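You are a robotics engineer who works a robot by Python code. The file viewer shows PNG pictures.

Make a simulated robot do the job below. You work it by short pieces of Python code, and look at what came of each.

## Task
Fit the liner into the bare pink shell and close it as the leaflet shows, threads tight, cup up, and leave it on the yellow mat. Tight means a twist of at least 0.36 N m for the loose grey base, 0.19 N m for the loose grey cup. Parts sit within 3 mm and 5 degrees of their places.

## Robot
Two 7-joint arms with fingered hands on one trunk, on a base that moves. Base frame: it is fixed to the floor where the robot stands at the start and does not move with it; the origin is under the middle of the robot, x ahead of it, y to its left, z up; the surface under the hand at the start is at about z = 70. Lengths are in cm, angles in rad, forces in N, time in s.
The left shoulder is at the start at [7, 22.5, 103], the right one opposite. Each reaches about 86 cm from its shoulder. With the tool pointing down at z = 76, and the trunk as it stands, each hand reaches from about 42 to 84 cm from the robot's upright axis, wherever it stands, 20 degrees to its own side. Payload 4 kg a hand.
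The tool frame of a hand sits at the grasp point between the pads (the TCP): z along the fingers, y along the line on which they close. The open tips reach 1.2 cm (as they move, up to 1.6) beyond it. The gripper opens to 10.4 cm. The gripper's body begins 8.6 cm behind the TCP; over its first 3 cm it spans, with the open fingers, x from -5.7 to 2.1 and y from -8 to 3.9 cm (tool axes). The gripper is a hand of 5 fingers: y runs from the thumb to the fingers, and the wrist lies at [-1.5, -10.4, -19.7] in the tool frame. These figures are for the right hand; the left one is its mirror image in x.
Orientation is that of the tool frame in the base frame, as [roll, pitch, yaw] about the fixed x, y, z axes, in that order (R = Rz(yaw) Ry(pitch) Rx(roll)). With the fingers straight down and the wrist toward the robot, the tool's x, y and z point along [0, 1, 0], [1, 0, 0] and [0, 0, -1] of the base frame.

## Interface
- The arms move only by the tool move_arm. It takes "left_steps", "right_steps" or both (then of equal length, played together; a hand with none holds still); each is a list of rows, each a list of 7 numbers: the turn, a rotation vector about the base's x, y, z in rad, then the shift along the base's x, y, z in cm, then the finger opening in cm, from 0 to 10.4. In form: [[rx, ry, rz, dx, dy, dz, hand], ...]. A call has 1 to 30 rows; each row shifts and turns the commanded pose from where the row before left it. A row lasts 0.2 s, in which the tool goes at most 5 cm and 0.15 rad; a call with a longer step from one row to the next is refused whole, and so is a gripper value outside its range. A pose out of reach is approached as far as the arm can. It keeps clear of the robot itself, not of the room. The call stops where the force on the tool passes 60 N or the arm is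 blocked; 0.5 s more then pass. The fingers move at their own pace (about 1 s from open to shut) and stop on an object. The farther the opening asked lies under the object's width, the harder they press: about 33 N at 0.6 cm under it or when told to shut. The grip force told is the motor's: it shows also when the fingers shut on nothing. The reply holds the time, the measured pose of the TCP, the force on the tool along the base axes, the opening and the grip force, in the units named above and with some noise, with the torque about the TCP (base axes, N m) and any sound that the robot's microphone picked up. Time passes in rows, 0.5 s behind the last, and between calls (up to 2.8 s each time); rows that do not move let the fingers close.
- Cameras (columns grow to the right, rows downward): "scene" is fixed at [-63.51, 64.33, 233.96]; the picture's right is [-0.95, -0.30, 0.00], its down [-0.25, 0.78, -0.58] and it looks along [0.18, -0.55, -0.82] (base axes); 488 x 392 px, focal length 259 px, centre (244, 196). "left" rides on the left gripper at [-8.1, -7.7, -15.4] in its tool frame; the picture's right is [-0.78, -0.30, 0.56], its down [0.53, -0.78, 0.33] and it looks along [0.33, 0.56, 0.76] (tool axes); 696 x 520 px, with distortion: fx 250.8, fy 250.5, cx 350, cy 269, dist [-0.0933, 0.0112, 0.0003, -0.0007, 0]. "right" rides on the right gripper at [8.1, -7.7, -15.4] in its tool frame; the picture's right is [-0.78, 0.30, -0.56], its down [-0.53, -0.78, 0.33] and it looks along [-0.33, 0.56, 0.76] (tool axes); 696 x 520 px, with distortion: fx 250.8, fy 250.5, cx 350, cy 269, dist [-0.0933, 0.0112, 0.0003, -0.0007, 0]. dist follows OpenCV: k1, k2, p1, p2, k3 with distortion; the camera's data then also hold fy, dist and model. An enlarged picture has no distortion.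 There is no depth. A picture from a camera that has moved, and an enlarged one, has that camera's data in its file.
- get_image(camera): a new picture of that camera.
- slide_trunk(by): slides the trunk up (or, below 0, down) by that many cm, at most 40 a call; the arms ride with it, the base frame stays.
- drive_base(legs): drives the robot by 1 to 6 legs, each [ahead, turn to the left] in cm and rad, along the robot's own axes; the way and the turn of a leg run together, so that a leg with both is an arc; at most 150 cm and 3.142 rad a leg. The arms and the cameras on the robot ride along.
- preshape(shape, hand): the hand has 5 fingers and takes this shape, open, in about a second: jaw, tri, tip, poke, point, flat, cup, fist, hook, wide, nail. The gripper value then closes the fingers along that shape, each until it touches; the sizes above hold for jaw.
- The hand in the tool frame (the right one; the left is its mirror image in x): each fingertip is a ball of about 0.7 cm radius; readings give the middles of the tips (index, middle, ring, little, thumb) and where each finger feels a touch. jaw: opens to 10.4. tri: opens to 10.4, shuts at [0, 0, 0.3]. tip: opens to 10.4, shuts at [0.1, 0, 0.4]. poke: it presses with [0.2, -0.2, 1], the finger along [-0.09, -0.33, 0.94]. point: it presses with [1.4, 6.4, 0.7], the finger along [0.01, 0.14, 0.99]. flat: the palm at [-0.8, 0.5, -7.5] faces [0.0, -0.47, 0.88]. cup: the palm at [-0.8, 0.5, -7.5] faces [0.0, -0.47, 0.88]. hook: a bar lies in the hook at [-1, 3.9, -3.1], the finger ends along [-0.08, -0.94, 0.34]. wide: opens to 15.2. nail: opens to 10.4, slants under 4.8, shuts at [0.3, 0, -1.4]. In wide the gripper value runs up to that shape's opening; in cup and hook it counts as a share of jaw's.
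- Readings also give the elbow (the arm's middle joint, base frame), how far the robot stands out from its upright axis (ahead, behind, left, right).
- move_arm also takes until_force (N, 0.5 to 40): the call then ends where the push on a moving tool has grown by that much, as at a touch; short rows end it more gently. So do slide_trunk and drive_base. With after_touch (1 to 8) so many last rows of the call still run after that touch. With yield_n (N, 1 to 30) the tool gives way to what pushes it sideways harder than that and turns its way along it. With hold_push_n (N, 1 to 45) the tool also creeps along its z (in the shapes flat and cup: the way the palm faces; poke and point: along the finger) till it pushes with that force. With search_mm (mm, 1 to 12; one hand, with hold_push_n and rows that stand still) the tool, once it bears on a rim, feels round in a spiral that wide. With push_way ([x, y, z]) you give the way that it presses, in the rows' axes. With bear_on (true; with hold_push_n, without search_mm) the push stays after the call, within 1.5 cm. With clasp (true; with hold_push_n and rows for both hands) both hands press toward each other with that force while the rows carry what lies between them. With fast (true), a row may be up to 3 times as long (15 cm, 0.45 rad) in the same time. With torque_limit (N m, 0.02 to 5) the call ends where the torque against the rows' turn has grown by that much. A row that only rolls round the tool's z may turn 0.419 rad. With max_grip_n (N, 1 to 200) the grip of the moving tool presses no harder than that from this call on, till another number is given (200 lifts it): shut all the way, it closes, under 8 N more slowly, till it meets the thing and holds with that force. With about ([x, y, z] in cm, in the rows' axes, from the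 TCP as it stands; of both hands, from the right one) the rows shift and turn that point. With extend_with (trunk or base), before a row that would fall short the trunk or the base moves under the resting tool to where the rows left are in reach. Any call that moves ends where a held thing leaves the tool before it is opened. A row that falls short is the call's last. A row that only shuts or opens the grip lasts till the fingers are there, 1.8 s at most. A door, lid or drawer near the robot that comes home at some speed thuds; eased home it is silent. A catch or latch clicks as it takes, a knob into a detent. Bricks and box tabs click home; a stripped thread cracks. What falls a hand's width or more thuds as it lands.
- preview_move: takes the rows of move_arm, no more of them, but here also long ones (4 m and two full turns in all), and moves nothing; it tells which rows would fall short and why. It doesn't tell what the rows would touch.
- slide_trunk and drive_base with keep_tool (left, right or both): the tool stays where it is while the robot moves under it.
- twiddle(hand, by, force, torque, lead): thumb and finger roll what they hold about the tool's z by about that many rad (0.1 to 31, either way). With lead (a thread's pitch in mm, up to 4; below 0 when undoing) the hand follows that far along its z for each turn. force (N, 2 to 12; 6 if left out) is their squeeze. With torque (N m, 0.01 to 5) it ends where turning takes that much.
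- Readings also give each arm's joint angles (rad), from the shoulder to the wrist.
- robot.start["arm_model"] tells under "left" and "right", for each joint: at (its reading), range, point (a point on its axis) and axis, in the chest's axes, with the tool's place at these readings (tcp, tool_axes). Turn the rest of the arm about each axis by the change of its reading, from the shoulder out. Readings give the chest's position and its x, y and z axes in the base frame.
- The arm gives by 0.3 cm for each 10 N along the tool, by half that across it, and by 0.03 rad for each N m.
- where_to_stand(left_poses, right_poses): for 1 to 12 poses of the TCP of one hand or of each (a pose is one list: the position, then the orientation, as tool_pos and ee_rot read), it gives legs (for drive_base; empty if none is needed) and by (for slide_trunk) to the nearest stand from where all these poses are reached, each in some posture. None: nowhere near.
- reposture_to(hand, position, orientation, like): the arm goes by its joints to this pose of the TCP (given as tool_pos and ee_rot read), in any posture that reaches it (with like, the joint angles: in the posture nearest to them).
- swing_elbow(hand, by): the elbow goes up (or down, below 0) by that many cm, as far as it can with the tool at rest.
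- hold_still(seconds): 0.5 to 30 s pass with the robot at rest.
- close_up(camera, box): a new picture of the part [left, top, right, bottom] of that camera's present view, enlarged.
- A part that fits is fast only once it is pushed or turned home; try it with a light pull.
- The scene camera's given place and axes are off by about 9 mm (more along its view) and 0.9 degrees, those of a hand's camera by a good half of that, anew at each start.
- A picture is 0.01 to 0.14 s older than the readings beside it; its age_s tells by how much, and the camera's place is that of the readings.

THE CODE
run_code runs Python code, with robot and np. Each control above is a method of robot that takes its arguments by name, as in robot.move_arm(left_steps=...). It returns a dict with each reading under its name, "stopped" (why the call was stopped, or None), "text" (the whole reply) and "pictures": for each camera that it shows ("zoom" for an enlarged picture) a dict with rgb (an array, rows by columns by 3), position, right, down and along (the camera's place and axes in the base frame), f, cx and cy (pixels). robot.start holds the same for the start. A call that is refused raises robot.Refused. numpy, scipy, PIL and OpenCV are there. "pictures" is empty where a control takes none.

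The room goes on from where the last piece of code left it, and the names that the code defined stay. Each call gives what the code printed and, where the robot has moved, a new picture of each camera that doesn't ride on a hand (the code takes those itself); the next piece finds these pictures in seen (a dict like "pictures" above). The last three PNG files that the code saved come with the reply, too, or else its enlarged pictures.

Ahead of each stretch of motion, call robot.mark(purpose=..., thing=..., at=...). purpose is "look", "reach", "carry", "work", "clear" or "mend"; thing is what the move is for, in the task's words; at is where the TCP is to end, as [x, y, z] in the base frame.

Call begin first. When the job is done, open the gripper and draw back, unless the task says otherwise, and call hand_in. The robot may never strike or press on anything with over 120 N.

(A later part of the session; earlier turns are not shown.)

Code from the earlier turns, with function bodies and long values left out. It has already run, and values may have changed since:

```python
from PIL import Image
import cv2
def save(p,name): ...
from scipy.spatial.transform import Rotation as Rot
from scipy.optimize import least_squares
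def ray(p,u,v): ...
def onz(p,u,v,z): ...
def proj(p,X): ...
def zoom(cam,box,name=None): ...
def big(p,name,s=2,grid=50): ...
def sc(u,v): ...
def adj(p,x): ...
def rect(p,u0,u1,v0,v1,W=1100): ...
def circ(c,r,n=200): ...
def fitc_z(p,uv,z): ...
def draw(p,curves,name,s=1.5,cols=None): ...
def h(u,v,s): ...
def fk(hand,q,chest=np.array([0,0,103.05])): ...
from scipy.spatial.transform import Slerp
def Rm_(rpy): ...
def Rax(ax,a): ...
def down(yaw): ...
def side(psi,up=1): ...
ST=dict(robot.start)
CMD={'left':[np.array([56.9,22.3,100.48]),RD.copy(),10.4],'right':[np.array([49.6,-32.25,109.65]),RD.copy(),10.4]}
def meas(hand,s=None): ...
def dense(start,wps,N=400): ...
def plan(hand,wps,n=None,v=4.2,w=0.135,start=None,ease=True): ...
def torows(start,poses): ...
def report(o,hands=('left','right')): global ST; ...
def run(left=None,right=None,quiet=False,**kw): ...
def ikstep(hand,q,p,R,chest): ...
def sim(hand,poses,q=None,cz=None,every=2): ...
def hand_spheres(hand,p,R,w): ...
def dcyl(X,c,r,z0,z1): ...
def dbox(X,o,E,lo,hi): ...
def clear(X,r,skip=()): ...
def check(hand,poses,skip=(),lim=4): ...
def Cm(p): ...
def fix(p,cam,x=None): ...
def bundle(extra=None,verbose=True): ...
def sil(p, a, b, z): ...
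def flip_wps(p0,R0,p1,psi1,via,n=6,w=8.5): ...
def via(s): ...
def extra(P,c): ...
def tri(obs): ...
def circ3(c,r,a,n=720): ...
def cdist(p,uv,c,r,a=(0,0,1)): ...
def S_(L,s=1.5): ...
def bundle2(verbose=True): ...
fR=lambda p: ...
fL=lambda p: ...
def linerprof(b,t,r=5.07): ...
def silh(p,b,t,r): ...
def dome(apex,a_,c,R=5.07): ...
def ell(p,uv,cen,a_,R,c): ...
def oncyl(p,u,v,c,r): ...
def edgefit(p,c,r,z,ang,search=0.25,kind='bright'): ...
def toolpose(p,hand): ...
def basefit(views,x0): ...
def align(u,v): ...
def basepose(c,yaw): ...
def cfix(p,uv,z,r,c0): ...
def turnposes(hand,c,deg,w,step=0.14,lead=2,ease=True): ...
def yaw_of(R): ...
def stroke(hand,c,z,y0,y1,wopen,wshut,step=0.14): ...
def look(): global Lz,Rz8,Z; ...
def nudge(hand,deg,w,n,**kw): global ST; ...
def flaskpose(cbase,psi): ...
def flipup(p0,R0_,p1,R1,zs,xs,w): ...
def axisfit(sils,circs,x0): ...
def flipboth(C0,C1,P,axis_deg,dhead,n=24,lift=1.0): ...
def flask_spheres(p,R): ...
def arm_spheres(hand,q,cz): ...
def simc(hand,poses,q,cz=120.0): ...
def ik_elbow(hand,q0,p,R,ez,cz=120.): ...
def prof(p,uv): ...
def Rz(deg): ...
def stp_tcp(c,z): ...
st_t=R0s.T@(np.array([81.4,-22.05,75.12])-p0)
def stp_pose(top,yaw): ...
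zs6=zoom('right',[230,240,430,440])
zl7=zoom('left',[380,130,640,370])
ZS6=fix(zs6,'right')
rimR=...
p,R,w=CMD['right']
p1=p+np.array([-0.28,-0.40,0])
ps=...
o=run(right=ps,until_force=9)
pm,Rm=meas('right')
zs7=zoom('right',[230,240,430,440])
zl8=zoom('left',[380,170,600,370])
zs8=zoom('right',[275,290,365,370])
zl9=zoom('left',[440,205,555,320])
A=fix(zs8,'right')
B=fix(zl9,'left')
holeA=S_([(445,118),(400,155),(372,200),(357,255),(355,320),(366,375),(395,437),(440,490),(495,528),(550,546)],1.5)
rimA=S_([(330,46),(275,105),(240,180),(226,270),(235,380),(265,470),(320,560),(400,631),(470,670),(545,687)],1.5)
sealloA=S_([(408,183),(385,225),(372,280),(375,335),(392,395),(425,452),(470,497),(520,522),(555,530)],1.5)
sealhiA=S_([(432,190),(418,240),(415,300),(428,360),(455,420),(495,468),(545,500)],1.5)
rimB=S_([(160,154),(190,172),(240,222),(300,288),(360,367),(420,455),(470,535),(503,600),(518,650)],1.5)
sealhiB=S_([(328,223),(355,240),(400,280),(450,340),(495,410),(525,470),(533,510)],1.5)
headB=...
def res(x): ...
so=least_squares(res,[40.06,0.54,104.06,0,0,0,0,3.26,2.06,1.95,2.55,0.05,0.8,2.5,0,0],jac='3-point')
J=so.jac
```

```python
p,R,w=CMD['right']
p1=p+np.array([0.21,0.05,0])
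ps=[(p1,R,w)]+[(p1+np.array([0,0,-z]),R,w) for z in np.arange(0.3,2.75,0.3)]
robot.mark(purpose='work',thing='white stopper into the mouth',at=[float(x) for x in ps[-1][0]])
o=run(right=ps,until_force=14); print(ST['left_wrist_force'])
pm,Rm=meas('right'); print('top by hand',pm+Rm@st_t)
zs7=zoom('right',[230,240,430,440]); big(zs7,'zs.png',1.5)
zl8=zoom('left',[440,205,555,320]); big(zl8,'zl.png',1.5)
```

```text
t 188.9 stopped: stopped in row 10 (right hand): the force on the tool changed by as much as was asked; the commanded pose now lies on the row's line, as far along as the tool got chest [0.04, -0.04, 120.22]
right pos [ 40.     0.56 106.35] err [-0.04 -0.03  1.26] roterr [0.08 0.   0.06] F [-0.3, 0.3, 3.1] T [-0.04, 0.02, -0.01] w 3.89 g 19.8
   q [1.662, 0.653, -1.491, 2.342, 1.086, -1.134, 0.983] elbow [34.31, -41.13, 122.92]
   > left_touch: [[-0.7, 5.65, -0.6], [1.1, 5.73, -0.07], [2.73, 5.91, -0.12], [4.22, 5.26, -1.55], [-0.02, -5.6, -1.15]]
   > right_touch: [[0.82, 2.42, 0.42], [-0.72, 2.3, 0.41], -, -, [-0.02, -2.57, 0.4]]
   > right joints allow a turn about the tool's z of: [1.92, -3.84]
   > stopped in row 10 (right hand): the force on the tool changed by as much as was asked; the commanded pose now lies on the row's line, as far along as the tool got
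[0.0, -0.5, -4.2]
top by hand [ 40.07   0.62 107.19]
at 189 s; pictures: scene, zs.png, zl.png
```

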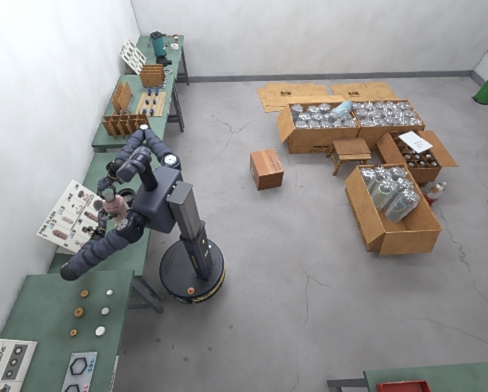

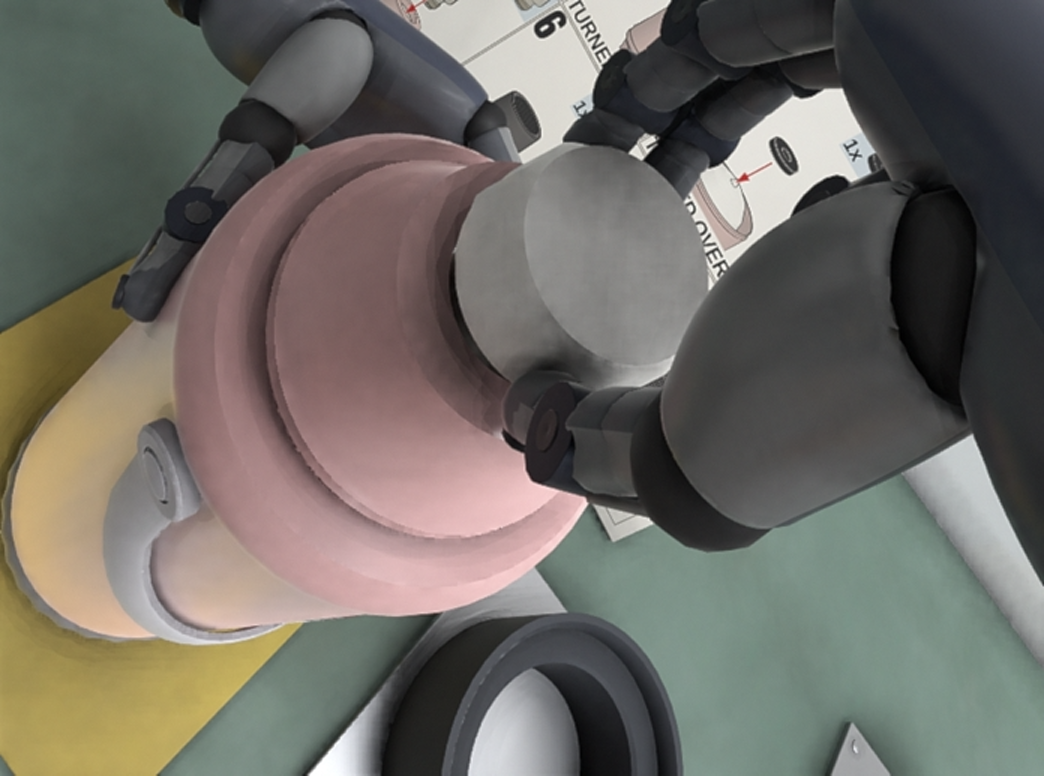

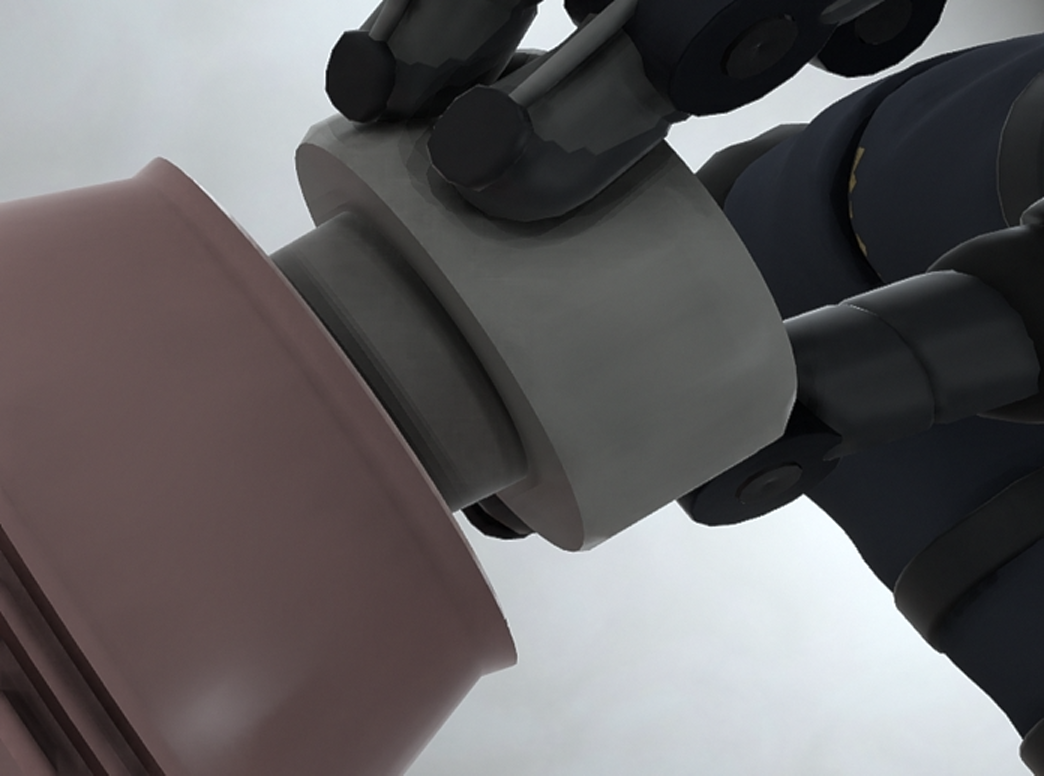

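```python
p,R,w=CMD['right']; Rv=down(yaw_of(R)); sl=Slerp([0,1],Rot.from_matrix([R,Rv]))
pt=np.array([40.05,0.6,109.0])
ps=[(p,R,5.8),(p+np.array([0,0,0.9]),sl(0.2).as_matrix(),5.8),(p+(pt-p)*0.8,sl(0.7).as_matrix(),5.8),(pt,Rv,5.8),(pt,Rv,0.0)]
robot.mark(purpose='reach',thing='top of the white stopper',at=[40.05,0.6,108.3])
o=run(right=ps); print(ST['right_fingertips'])
zl8=zoom('left',[440,185,600,335]); big(zl8,'zl.png',1.5)
zs7=zoom('right',[230,240,430,440]); big(zs7,'zs.png',1.5)
```

```text
t 193.7 stopped: None chest [0.09, -0.03, 120.24]
right pos [ 40.08   0.65 108.84] err [ 0.03  0.05 -0.16] roterr [ 0.18  0.15 -0.06] F [0.6, 0.1, 0.0] T [0.01, 0.01, 0.02] w 0.0 g 19.8
   q [1.751, 0.59, -1.445, 2.229, 1.34, -1.22, 0.89] elbow [35.24, -39.54, 125.26]
   > left_touch: [[-0.71, 5.63, -0.57], [1.12, 5.7, -0.14], [2.75, 5.78, -0.11], [4.29, 5.31, -1.59], [-0.2, -5.7, -1.08]]
   > right joints allow a turn about the tool's z of: [2.618, -3.665]
[[0.81, 0.3, 0.39], [-0.86, 0.15, 0.36], [-2.51, -0.69, -5.56], [-3.64, -0.84, -6.35], [0.02, -0.64, 0.31]]
at 194 s; pictures: scene, zl.png, zs.png
```

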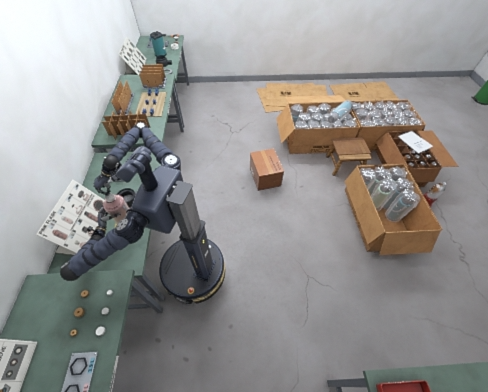

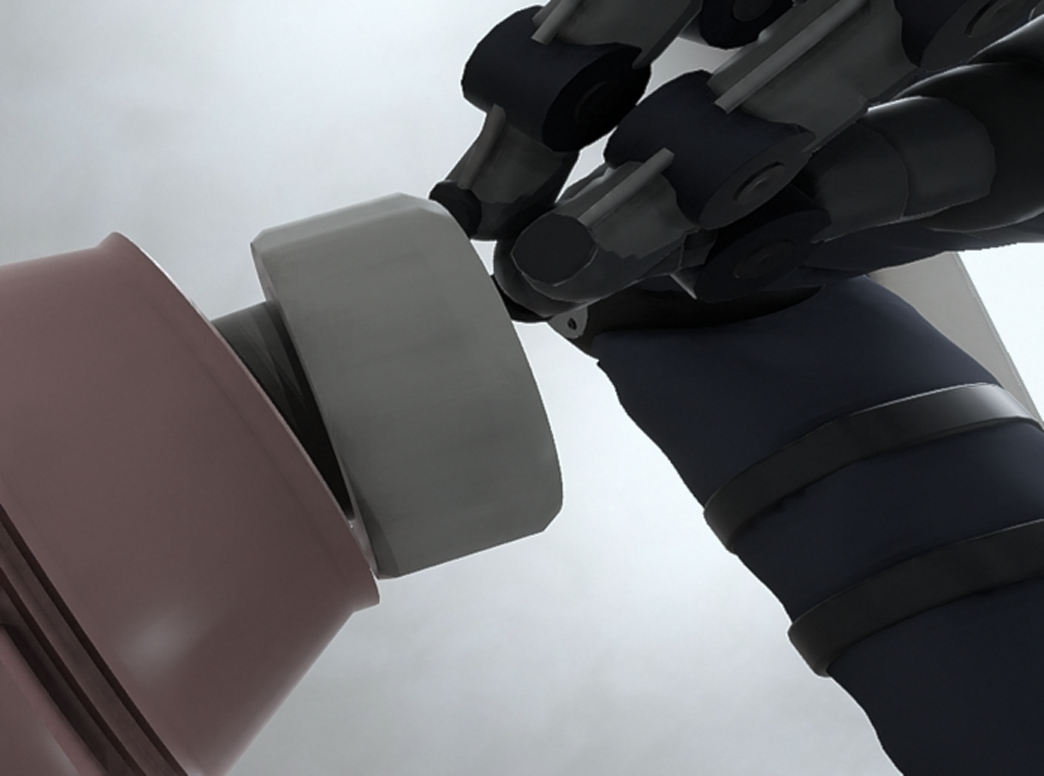

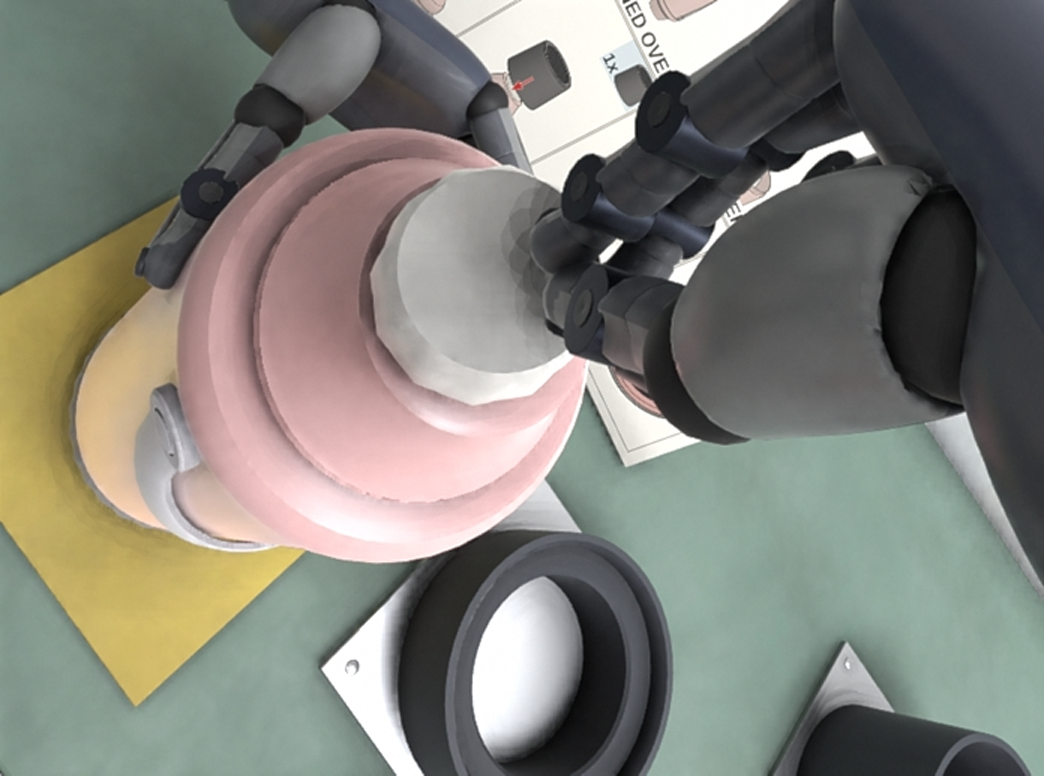

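```python
zs9=zoom('right',[275,265,375,355]); big(zs9,'zs.png',1.5)
ssz=zoom('scene',[95,183,135,215]); big(ssz,'ss.png',1.5)
big(zs6,'z6.png',1.5)
```

```text
at 194 s; pictures: zs.png, ss.png, z6.png
```

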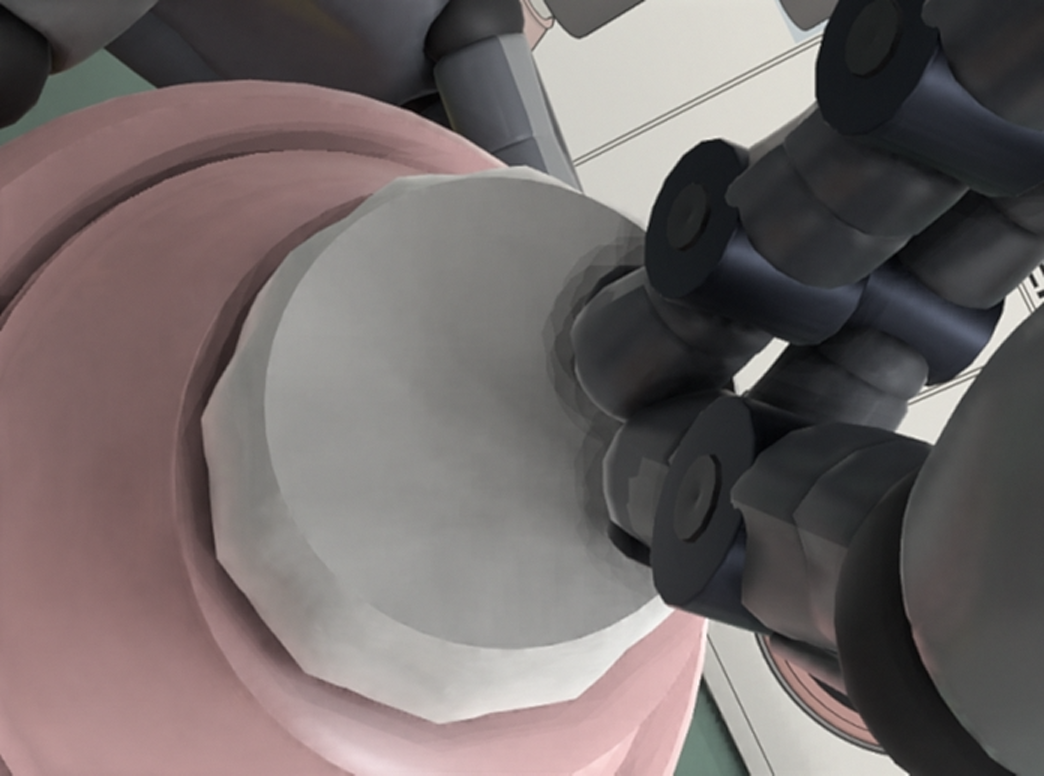

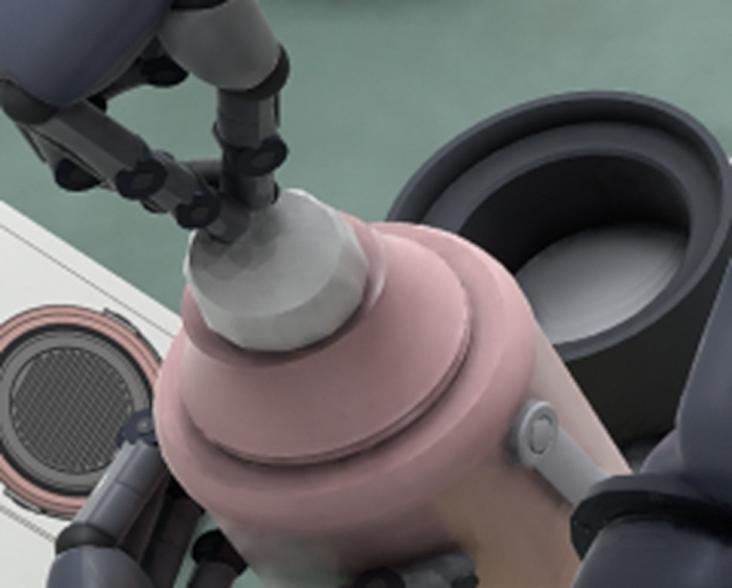

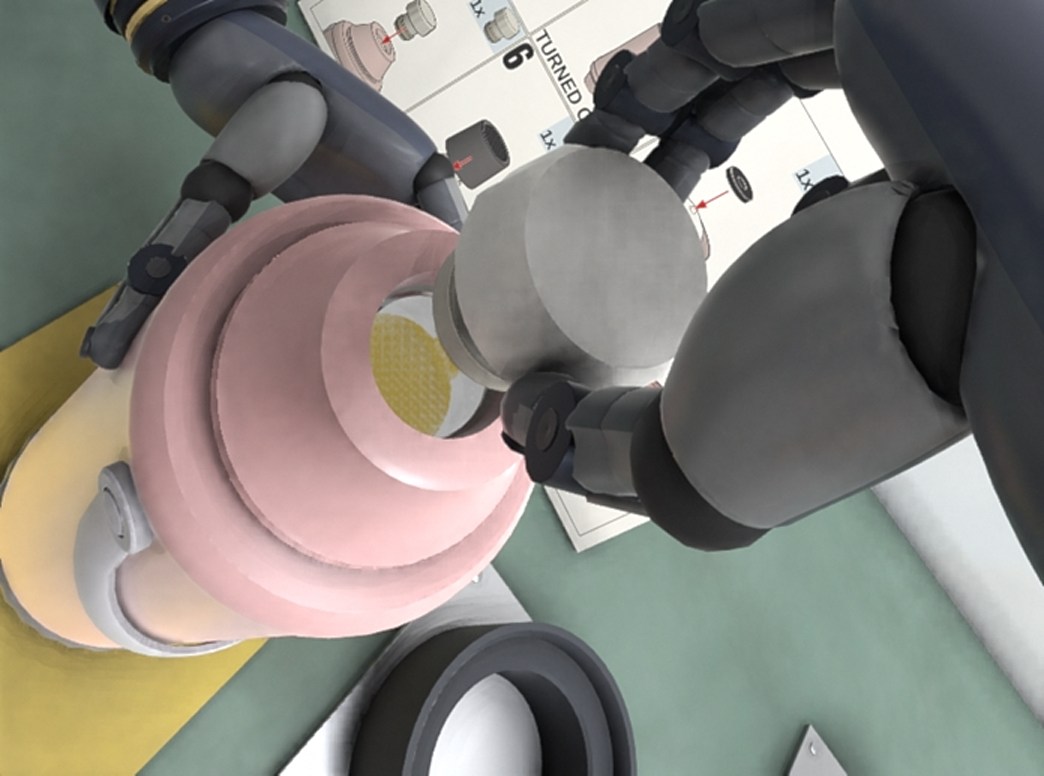

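```python
A=fix(zs9,'right'); B=fix(zl8,'left')
topA=S_([(265,410),(272,345),(305,265),(360,210),(420,184),(490,178),(560,190),(620,217),(275,480),(310,545),(370,604),(440,638),(520,648),(590,633),(650,598)],1.5)
rimA=S_([(173,490),(182,400),(215,310),(270,238),(182,555),(215,645),(265,715),(320,760)],1.5)
rimB=S_([(114,233),(140,250),(185,295),(240,360),(295,435),(340,505),(370,565),(380,598)],1.5)
topB=S_([(440,204),(470,240),(500,298),(530,370),(552,440),(562,500)],1.5)
lowB=S_([(251,245),(257,275),(275,315),(300,370),(335,450),(352,500),(370,560),(380,578)],1.5)
s1=least_squares(lambda x: np.r_[cdist(A,rimA,x[:3],3.24),cdist(B,rimB,x[:3]+np.array([x[3],0,x[4]]),3.24),0.3*(x[2]-104.04),0.05*x[3:5]],[40,0.6,104.04,0,0],jac='3-point'); print(s1.x,np.round(s1.fun,2))
M=s1.x[:3]; sh=np.array([s1.x[3],0,s1.x[4]])
def res(x):
    a=np.array([x[3],x[4],1]); a/=np.linalg.norm(a); T=x[:3]
    return np.r_[cdist(A,topA,T,2.26,a),cdist(B,topB,T+sh,2.26,a)]
s2=least_squares(res,[39.3,0.6,106.8,-0.2,0],x_scale=[1,1,1,.1,.1],jac='3-point'); print(s2.x,np.round(s2.fun,2))
a=np.array([s2.x[3],s2.x[4],1]); a/=np.linalg.norm(a); T=s2.x[:3]; print('tilt',np.degrees(np.arccos(a[2])),'top-M',T-M,'bottom-M',T-a*4.95-M,'head low',T-a*2.05-M)
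draw(B,[circ3(T+sh,2.26,a),circ3(T+sh-a*0.28,2.6,a),circ3(T+sh-a*2.05,2.58,a),circ3(M+sh,3.24,[0,0,1]),circ3(T+sh-a*4.95,1.57,a),circ3(T+sh-a*4.5,1.84,a),circ3(T+sh-a*3.8,1.84,a),circ3(M+sh,2.06,[0,0,1])],'d.png')
im=np.asarray(zs6['rgb']).astype('uint8')[170:305,235:350]; Image.fromarray(cv2.resize(im,None,fx=7,fy=7,interpolation=cv2.INTER_CUBIC)).save('m.png')
```

```text
[ 40.05   0.67 104.09   0.12  -0.01] [-0.01 -0.02 -0.    0.04 -0.01  0.    0.02  0.02  0.    0.03  0.01 -0.02 -0.03 -0.02  0.01  0.02  0.01  0.01 -0.  ]
[ 39.02   1.13 107.11  -0.24   0.18] [-0.04 -0.04  0.    0.03  0.01 -0.04 -0.06 -0.06 -0.01 -0.01 -0.01 -0.   -0.01 -0.03 -0.06  0.01 -0.03 -0.03 -0.03  0.    0.04]
tilt 16.902712985630604 top-M [-1.02  0.46  3.02] bottom-M [ 0.12 -0.4  -1.72] head low [-0.55  0.1   1.06]
at 194 s; pictures: d.png, m.png
```

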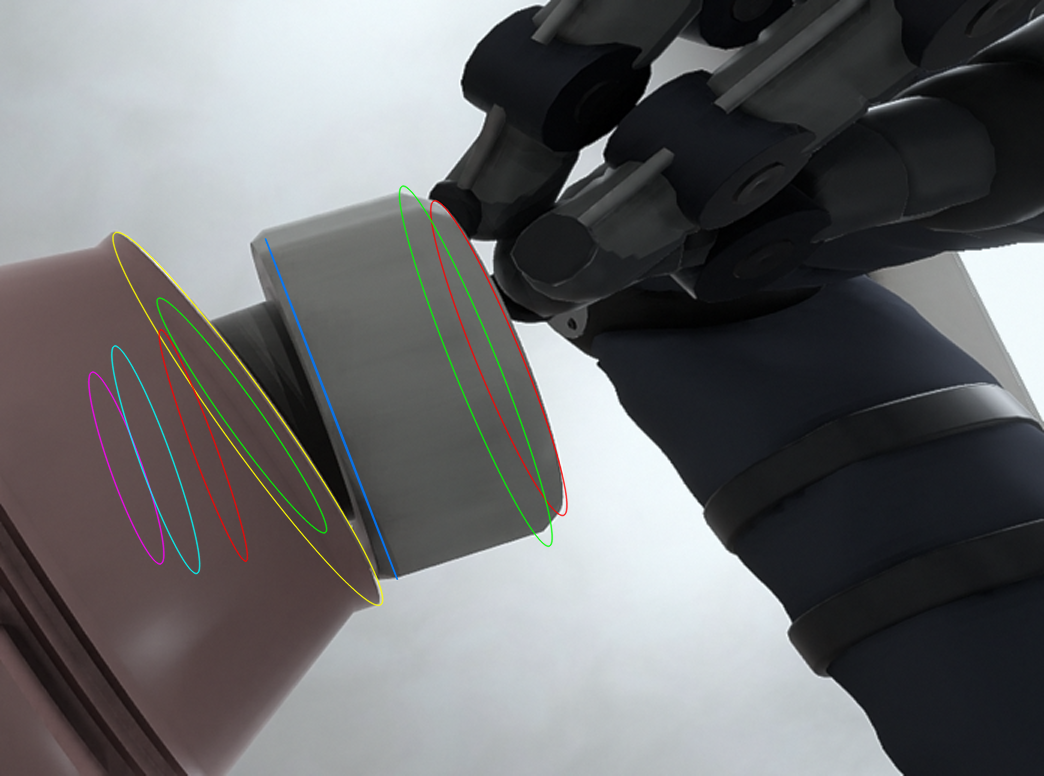

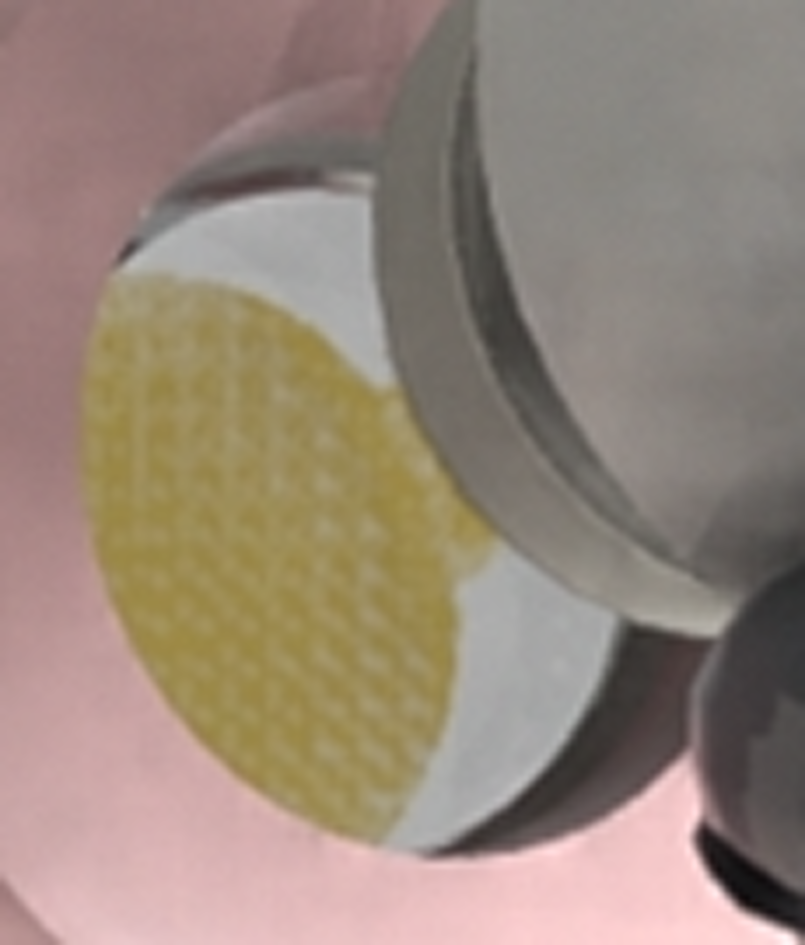

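```python
p,R,w=CMD['right']; pm,_=meas('right'); e=pm-p
p1=np.array([39.05,1.15,108.55])-e
robot.mark(purpose='mend',thing='leaning white stopper',at=[40.05,0.67,108.3])
o=run(right=[((p+p1)/2+np.array([0,0,0.12]),R,0.0),(p1,R,0.0)])
d=np.array([1.0,-0.48,0])
ps=[(p1,R,0.0)]*2+[(p1+d*u,R,0.0) for u in (0.2,0.45,0.7,0.9,1,1)]
o=run(right=ps,hold_push_n=4); print(ST['right_fingertips'],ST['left_wrist_force'])
zl8=zoom('left',[440,185,600,335]); big(zl8,'zl.png',1.5)
zs9=zoom('right',[275,265,375,355]); big(zs9,'zs.png',1.5)
```

```text
t 194.6 stopped: None chest [0.09, -0.03, 120.24]
right pos [ 39.19   0.98 108.81] err [ 0.17 -0.12  0.1 ] roterr [ 0.14  0.11 -0.06] F [0.3, 0.1, 0.4] T [0.02, 0.01, 0.01] w 0.0 g 19.8
   q [1.751, 0.572, -1.447, 2.255, 1.323, -1.23, 0.932] elbow [35.37, -38.79, 125.85]
   > left_touch: [[-0.69, 5.74, -0.58], [1.19, 5.64, -0.21], [2.65, 5.79, -0.15], [4.26, 5.18, -1.56], [-0.11, -5.71, -1.07]]
   > right joints allow a turn about the tool's z of: [2.618, -3.665]
t 196.4 stopped: None chest [0.05, -0.02, 120.24]
right pos [ 39.92   0.52 108.46] err [-0.1  -0.1  -0.25] roterr [ 0.43  0.08 -0.18] F [-0.8, 1.0, 4.4] T [-0.01, 0.04, 0.01] w 0.0 g 20.0
   q [1.735, 0.592, -1.45, 2.236, 1.321, -1.215, 0.894] elbow [35.02, -39.12, 125.25]
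   > left_touch: [[-0.72, 5.73, -0.63], [1.12, 5.75, 0.01], [2.72, 5.84, -0.14], [4.19, 5.2, -1.55], [-0.09, -5.7, -1.05]]
   > right joints allow a turn about the tool's z of: [2.618, -3.665]
[[0.1, 0.38, 0.42], [-0.96, 0.06, 0.21], [-2.49, -0.43, -6.55], [-3.66, -0.55, -7.1], [-0.12, -0.4, 0.15]] [1.2, -1.0, -3.6]
at 196 s; pictures: scene, zl.png, zs.png
```

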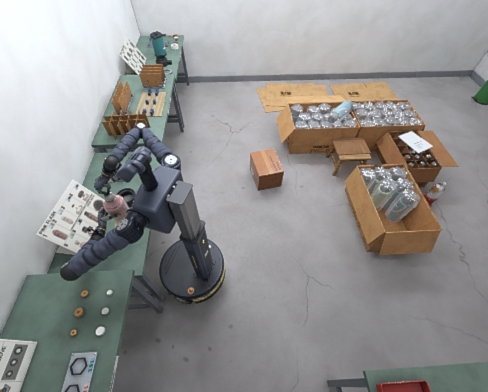

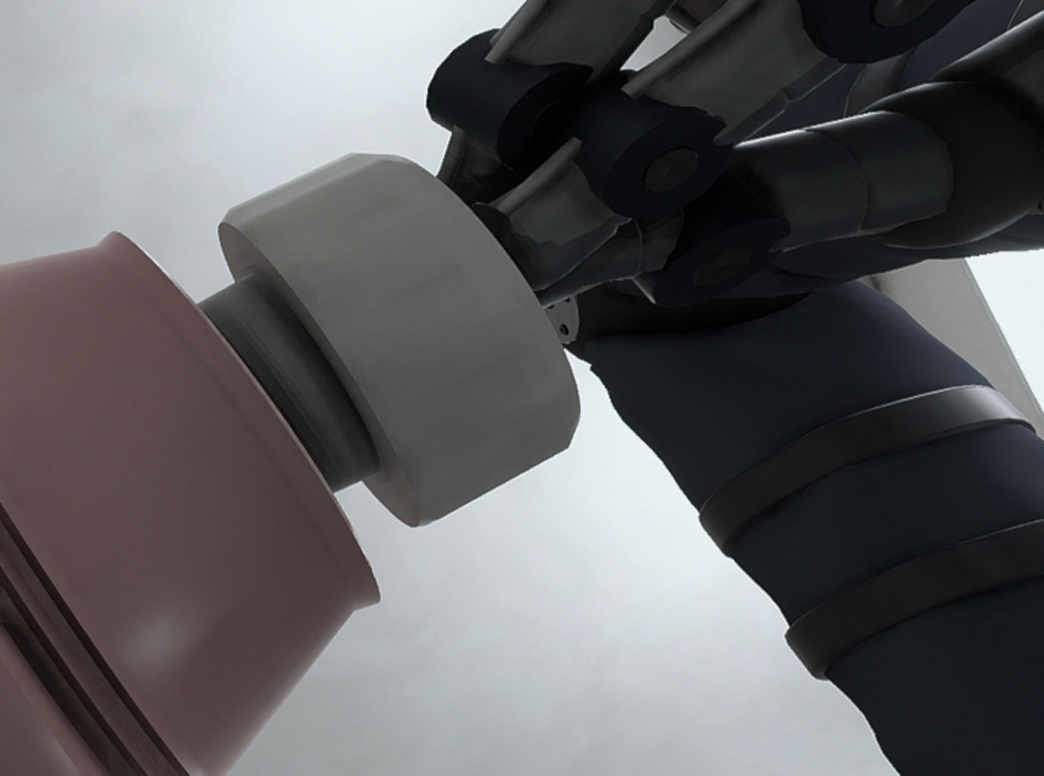

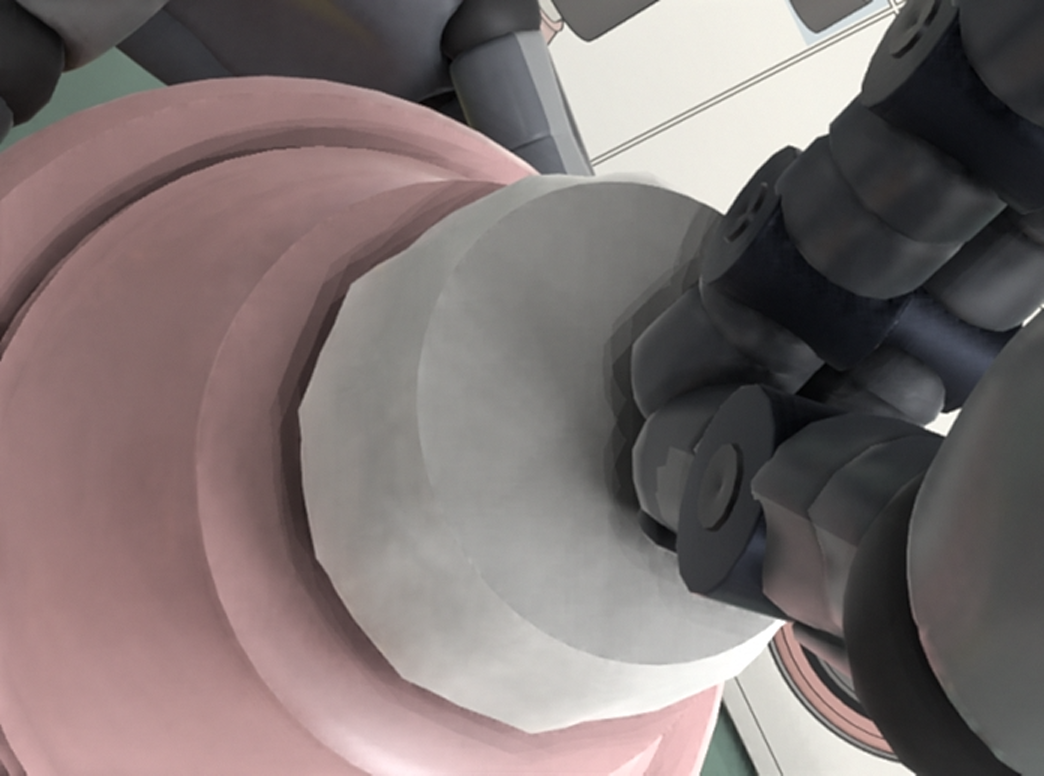

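```python
A=fix(zs9,'right'); B=fix(zl8,'left')
topA=S_([(417,400),(425,340),(452,272),(500,218),(560,188),(620,181),(680,194),(720,212),(430,480),(465,555),(520,618),(590,655),(660,664),(730,650),(775,622)],1.5)
rimA=S_([(196,470),(204,390),(240,305),(300,237),(375,196),(205,550),(240,640),(295,715),(360,762)],1.5)
topB=S_([(395,156),(430,172),(475,216),(520,275),(555,335),(576,390),(580,420)],1.5)
lowB=S_([(219,232),(226,222),(250,240),(290,285),(335,345),(375,410),(405,470),(418,515),(410,525),(385,507),(228,265)],1.5)
s1=least_squares(lambda x: np.r_[cdist(A,rimA,x[:3],3.24),cdist(B,rimB,x[:3]+np.array([x[3],0,x[4]]),3.24),0.3*(x[2]-104.04),0.05*x[3:5]],[40,0.6,104.04,0,0],jac='3-point'); print(s1.x,np.round(s1.fun,2))
M=s1.x[:3]; sh=np.array([s1.x[3],0,s1.x[4]])
def res(x):
    a=np.array([x[3],x[4],1]); a/=np.linalg.norm(a); T=x[:3]
    return np.r_[cdist(A,topA,T,2.26,a),cdist(B,topB,T+sh,2.26,a),cdist(B,lowB,T+sh-a*x[5],x[6],a)]
s2=least_squares(res,[40,0.6,107,0,0,2.1,2.5],x_scale=[1,1,1,.1,.1,1,1],jac='3-point'); print(s2.x,np.round(s2.fun,2))
a=np.array([s2.x[3],s2.x[4],1]); a/=np.linalg.norm(a); T=s2.x[:3]; print('tilt',np.degrees(np.arccos(a[2])),'top-M',T-M,'bottom-M',T-a*4.95-M,'head low',T-a*s2.x[5]-M)
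```

```text
[ 40.19   0.63 103.98  -0.02   0.09] [ 0.01  0.02  0.01 -0.01 -0.03  0.   -0.01 -0.   -0.03  0.01  0.03  0.01 -0.02 -0.02 -0.02  0.01  0.02 -0.02 -0.    0.  ]
[ 40.02   0.65 107.32  -0.06   0.03   2.18   2.54] [-0.   -0.01 -0.    0.   -0.   -0.01 -0.02 -0.01 -0.01 -0.01  0.01 -0.   -0.02 -0.01 -0.01  0.01 -0.02 -0.    0.01  0.01  0.   -0.02  0.   -0.01  0.01  0.01
 -0.01 -0.01 -0.    0.01 -0.   -0.01  0.  ]
tilt 3.841580775052016 top-M [-0.17  0.02  3.34] bottom-M [ 0.13 -0.12 -1.6 ] head low [-0.04 -0.04  1.16]
at 196 s; pictures: none, as the robot has not moved
```

```python
pm,Rm=meas('right'); CMD['right'][0]=pm.copy(); p,R,w=CMD['right']
d=np.array([0.15,-0.03,0])
robot.mark(purpose='work',thing='white stopper into the mouth',at=[40.05,0.55,107.3])
o=run(right=[(p+d,R,0.0)]*8,hold_push_n=24); print(ST['right_fingertips'],ST['left_wrist_force'])
zl8=zoom('left',[440,185,600,335]); big(zl8,'zl.png',1.5)
zs9=zoom('right',[275,265,375,355]); big(zs9,'zs.png',1.5)
```

```text
t 198.2 stopped: None chest [-0.15, -0.12, 120.3]
right pos [ 40.04   0.62 108.34] err [-0.03  0.13 -0.12] roterr [ 0.71 -0.55  0.17] F [-6.6, 2.0, 22.0] T [-0.01, 0.11, 0.04] w 0.0 g 19.9
   q [1.728, 0.592, -1.452, 2.238, 1.306, -1.208, 0.894] elbow [34.88, -39.01, 124.89]
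   > left_mean force: [5.68, -2.18, -5.17]
   > left_touch: [[-0.7, 5.65, -0.62], [1.15, 5.68, -0.15], [2.85, 5.72, -0.14], [4.22, 5.2, -1.55], [-0.17, -5.66, -1.16]]
   > right_mean force: [-6.87, 1.73, 22.93]
   > right joints allow a turn about the tool's z of: [2.618, -3.665]
[[0.35, 0.29, 0.25], [-0.96, 0.06, 0.21], [-2.49, -0.43, -6.55], [-3.66, -0.55, -7.1], [-0.05, -0.55, 0.22]] [6.3, -2.9, -5.3]
at 198 s; pictures: scene, zl.png, zs.png
```

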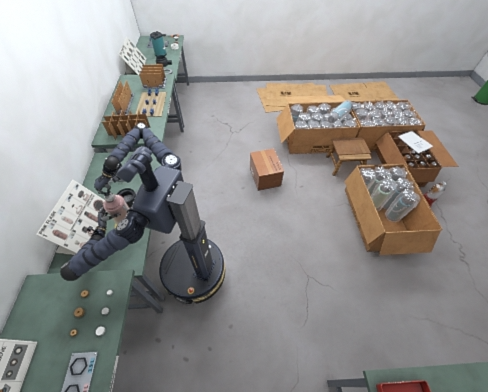

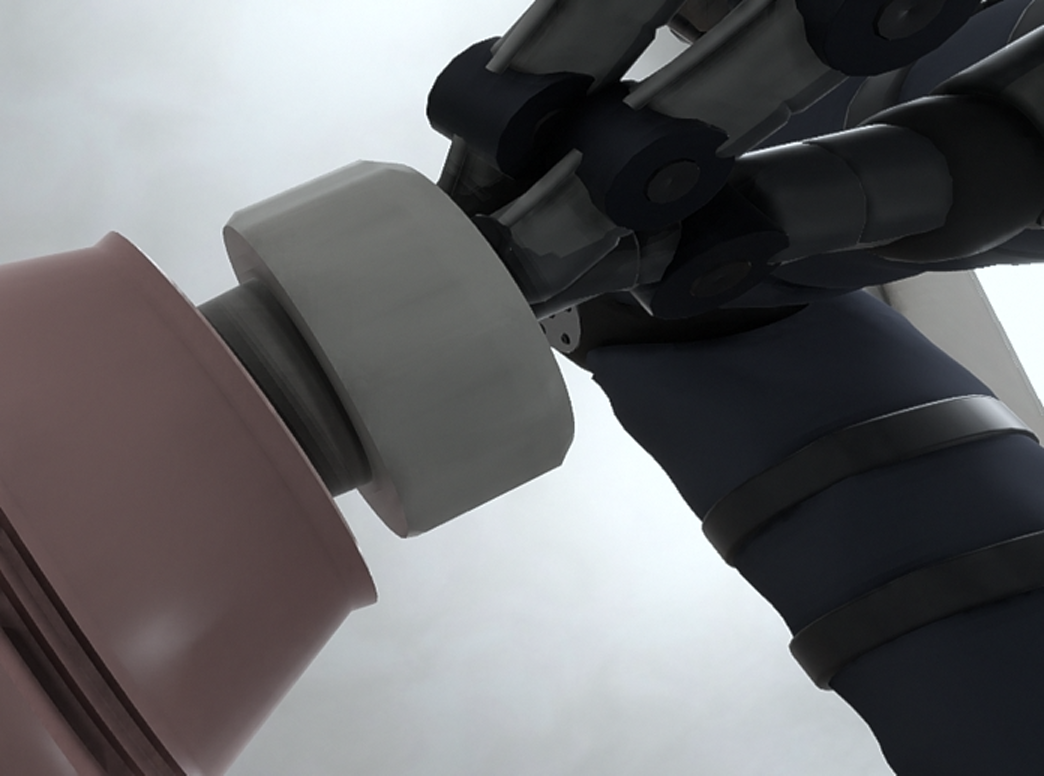

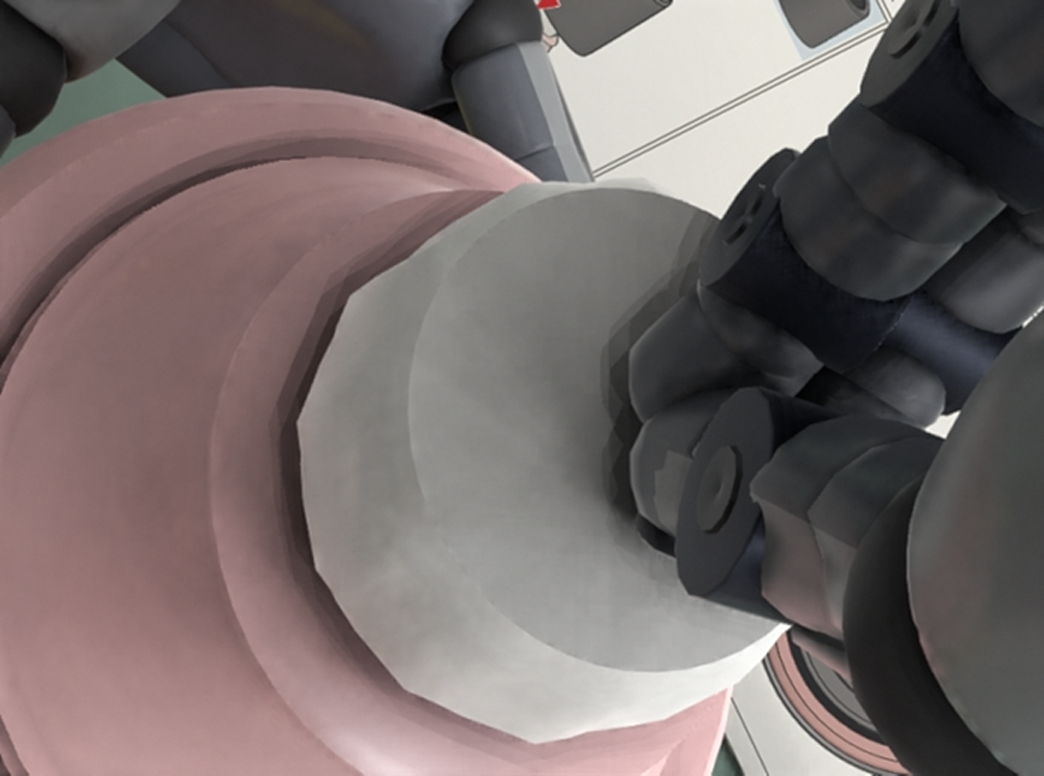

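```python
cr=lambda L:[((u+0.5)/7-0.5+235,(v+0.5)/7-0.5+170) for u,v in L]
inner=cr([(122,266),(170,220),(240,193),(320,186),(368,195),(620,628),(600,690),(550,770),(490,825),(432,854)])
wall=cr([(150,205),(200,170),(260,143),(320,132),(370,135)])
hole=cr([(140,215),(200,142),(280,95),(360,78),(105,300),(82,400),(85,500),(115,610),(180,720),(260,800),(360,850),(450,857),(540,838),(620,806),(690,760)])
s1=least_squares(lambda x: np.r_[cdist(ZS6,hole,x[:3],x[3]),cdist(ZS6,rimR,x[:3],x[4]),x[2]-104.04],[40.06,0.54,104.04,2.06,3.25],jac='3-point'); print('hole',s1.x,np.round(s1.fun,2)); M6=s1.x[:3]
s2=least_squares(lambda x: cdist(ZS6,inner,[M6[0],M6[1]+x[2],x[0]],x[1]),[103,1.8,0],jac='3-point'); print('inner',s2.x,np.round(s2.fun,3))
s3=least_squares(lambda x: cdist(ZS6,wall,[M6[0],M6[1],x[0]],s1.x[3]),[103.5],jac='3-point'); print('wall',s3.x,np.round(s3.fun,3))
print(ZS6['position'])
# stopper profile from the hover picture of the left camera
im=np.asarray(zl7['rgb']).astype('uint8')[140:310,245:450]; Image.fromarray(cv2.resize(im,None,fx=5,fy=5,interpolation=cv2.INTER_CUBIC)).save('m.png')
zlf=zoom('right',[240,190,360,280]); big(zlf,'lf.png',1.5)
```

```text
hole [ 40.02   0.55 104.04   2.07   3.23] [ 0.01  0.04  0.04  0.02 -0.03 -0.02 -0.03 -0.03 -0.02  0.    0.01 -0.02 -0.04 -0.    0.06 -0.03 -0.   -0.03 -0.03 -0.02  0.06  0.07  0.04  0.   -0.03 -0.03
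  0.  ]
inner [102.82   1.86  -0.05] [-0.03  0.02  0.01  0.01 -0.01 -0.   -0.   -0.    0.01  0.01]
wall [103.01] [-0.11 -0.07 -0.03  0.01  0.02]
[ 27.74  -1.04 124.5 ]
at 198 s; pictures: m.png, lf.png
```

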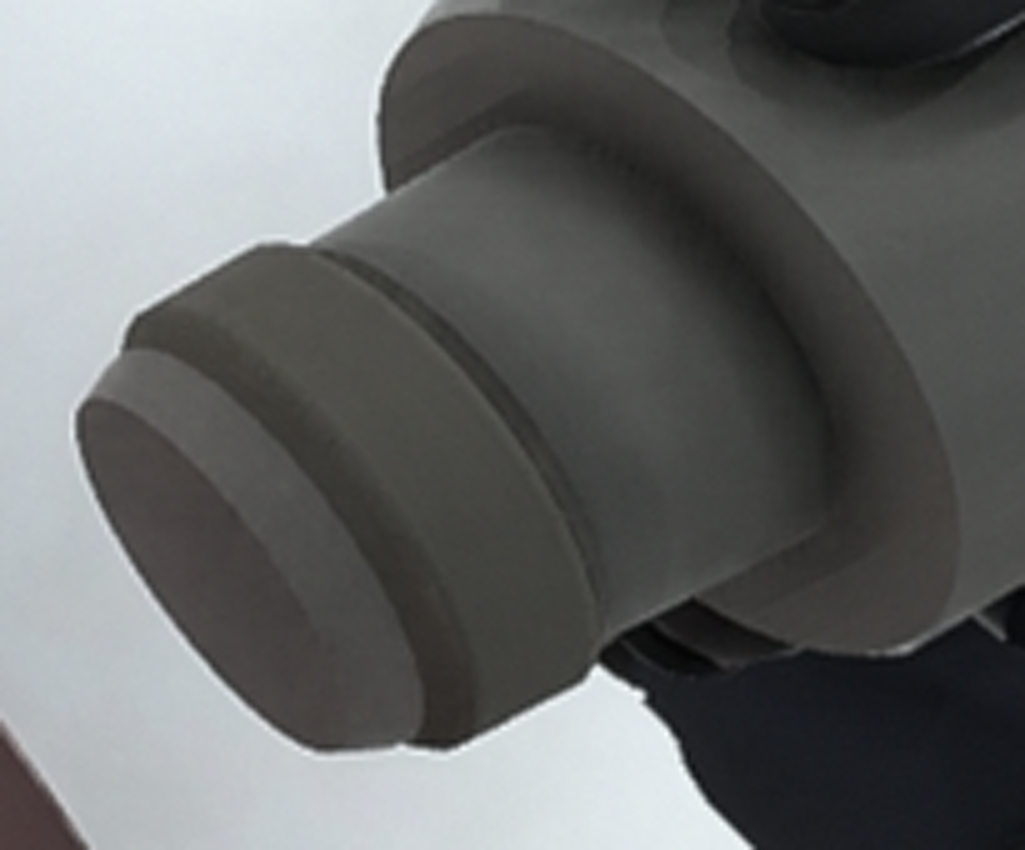

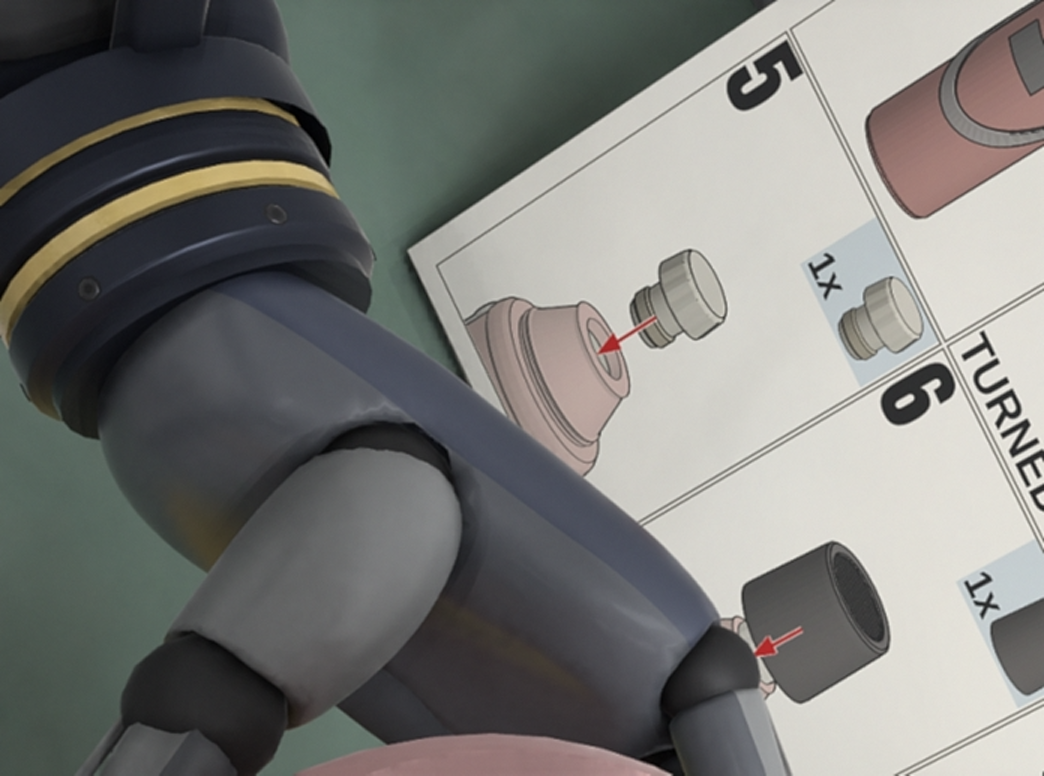

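```python
o=robot.get_image(camera='scene'); print([k for k in o if k!='pictures']); print(o['text'])
```

```text
['stopped', 'text', 'taken']
taken
at 198 s; pictures: none, as the robot has not moved
```

```python
p,R,w=CMD['right']
robot.mark(purpose='mend',thing='white stopper, caught on the liner lip',at=[39.4,0.9,106.5])
o=run(right=[(p+np.array([0,0,0.6]),R,0.0),(p+np.array([-0.1,0,1.1]),R,2.0),(p+np.array([-0.3,0.1,1.3]),R,6.4),(p+np.array([-0.3,0.1,1.3]),R,6.4)]); print(ST['right_fingertips'],ST['left_wrist_force'])
zl8=zoom('left',[440,185,600,335]); big(zl8,'zl.png',1.5)
zs9=zoom('right',[275,265,375,355]); big(zs9,'zs.png',1.5)
```

```text
t 199.6 stopped: None chest [0.05, 0.01, 120.26]
right pos [ 40.02   0.65 108.47] err [ 0.25  0.06 -1.29] roterr [-0.05 -0.11 -0.12] F [-0.4, -0.6, -0.5] T [-0.01, 0.0, -0.01] w 6.22 g 0.0
   q [1.735, 0.585, -1.445, 2.238, 1.318, -1.225, 0.899] elbow [35.29, -39.17, 125.11]
   > left_touch: [[-0.61, 5.74, -0.63], [1.17, 5.68, -0.1], [2.71, 5.81, -0.15], [4.2, 5.13, -1.62], [-0.08, -5.69, -1.07]]
   > right joints allow a turn about the tool's z of: [2.618, -3.665]
[[0.96, 3.93, 0.43], [-0.83, 3.97, 0.44], [-2.52, -0.75, -5.6], [-3.61, -0.87, -6.24], [0.04, -3.98, 0.3]] [0.4, -0.7, -3.5]
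at 200 s; pictures: scene, zl.png, zs.png
```

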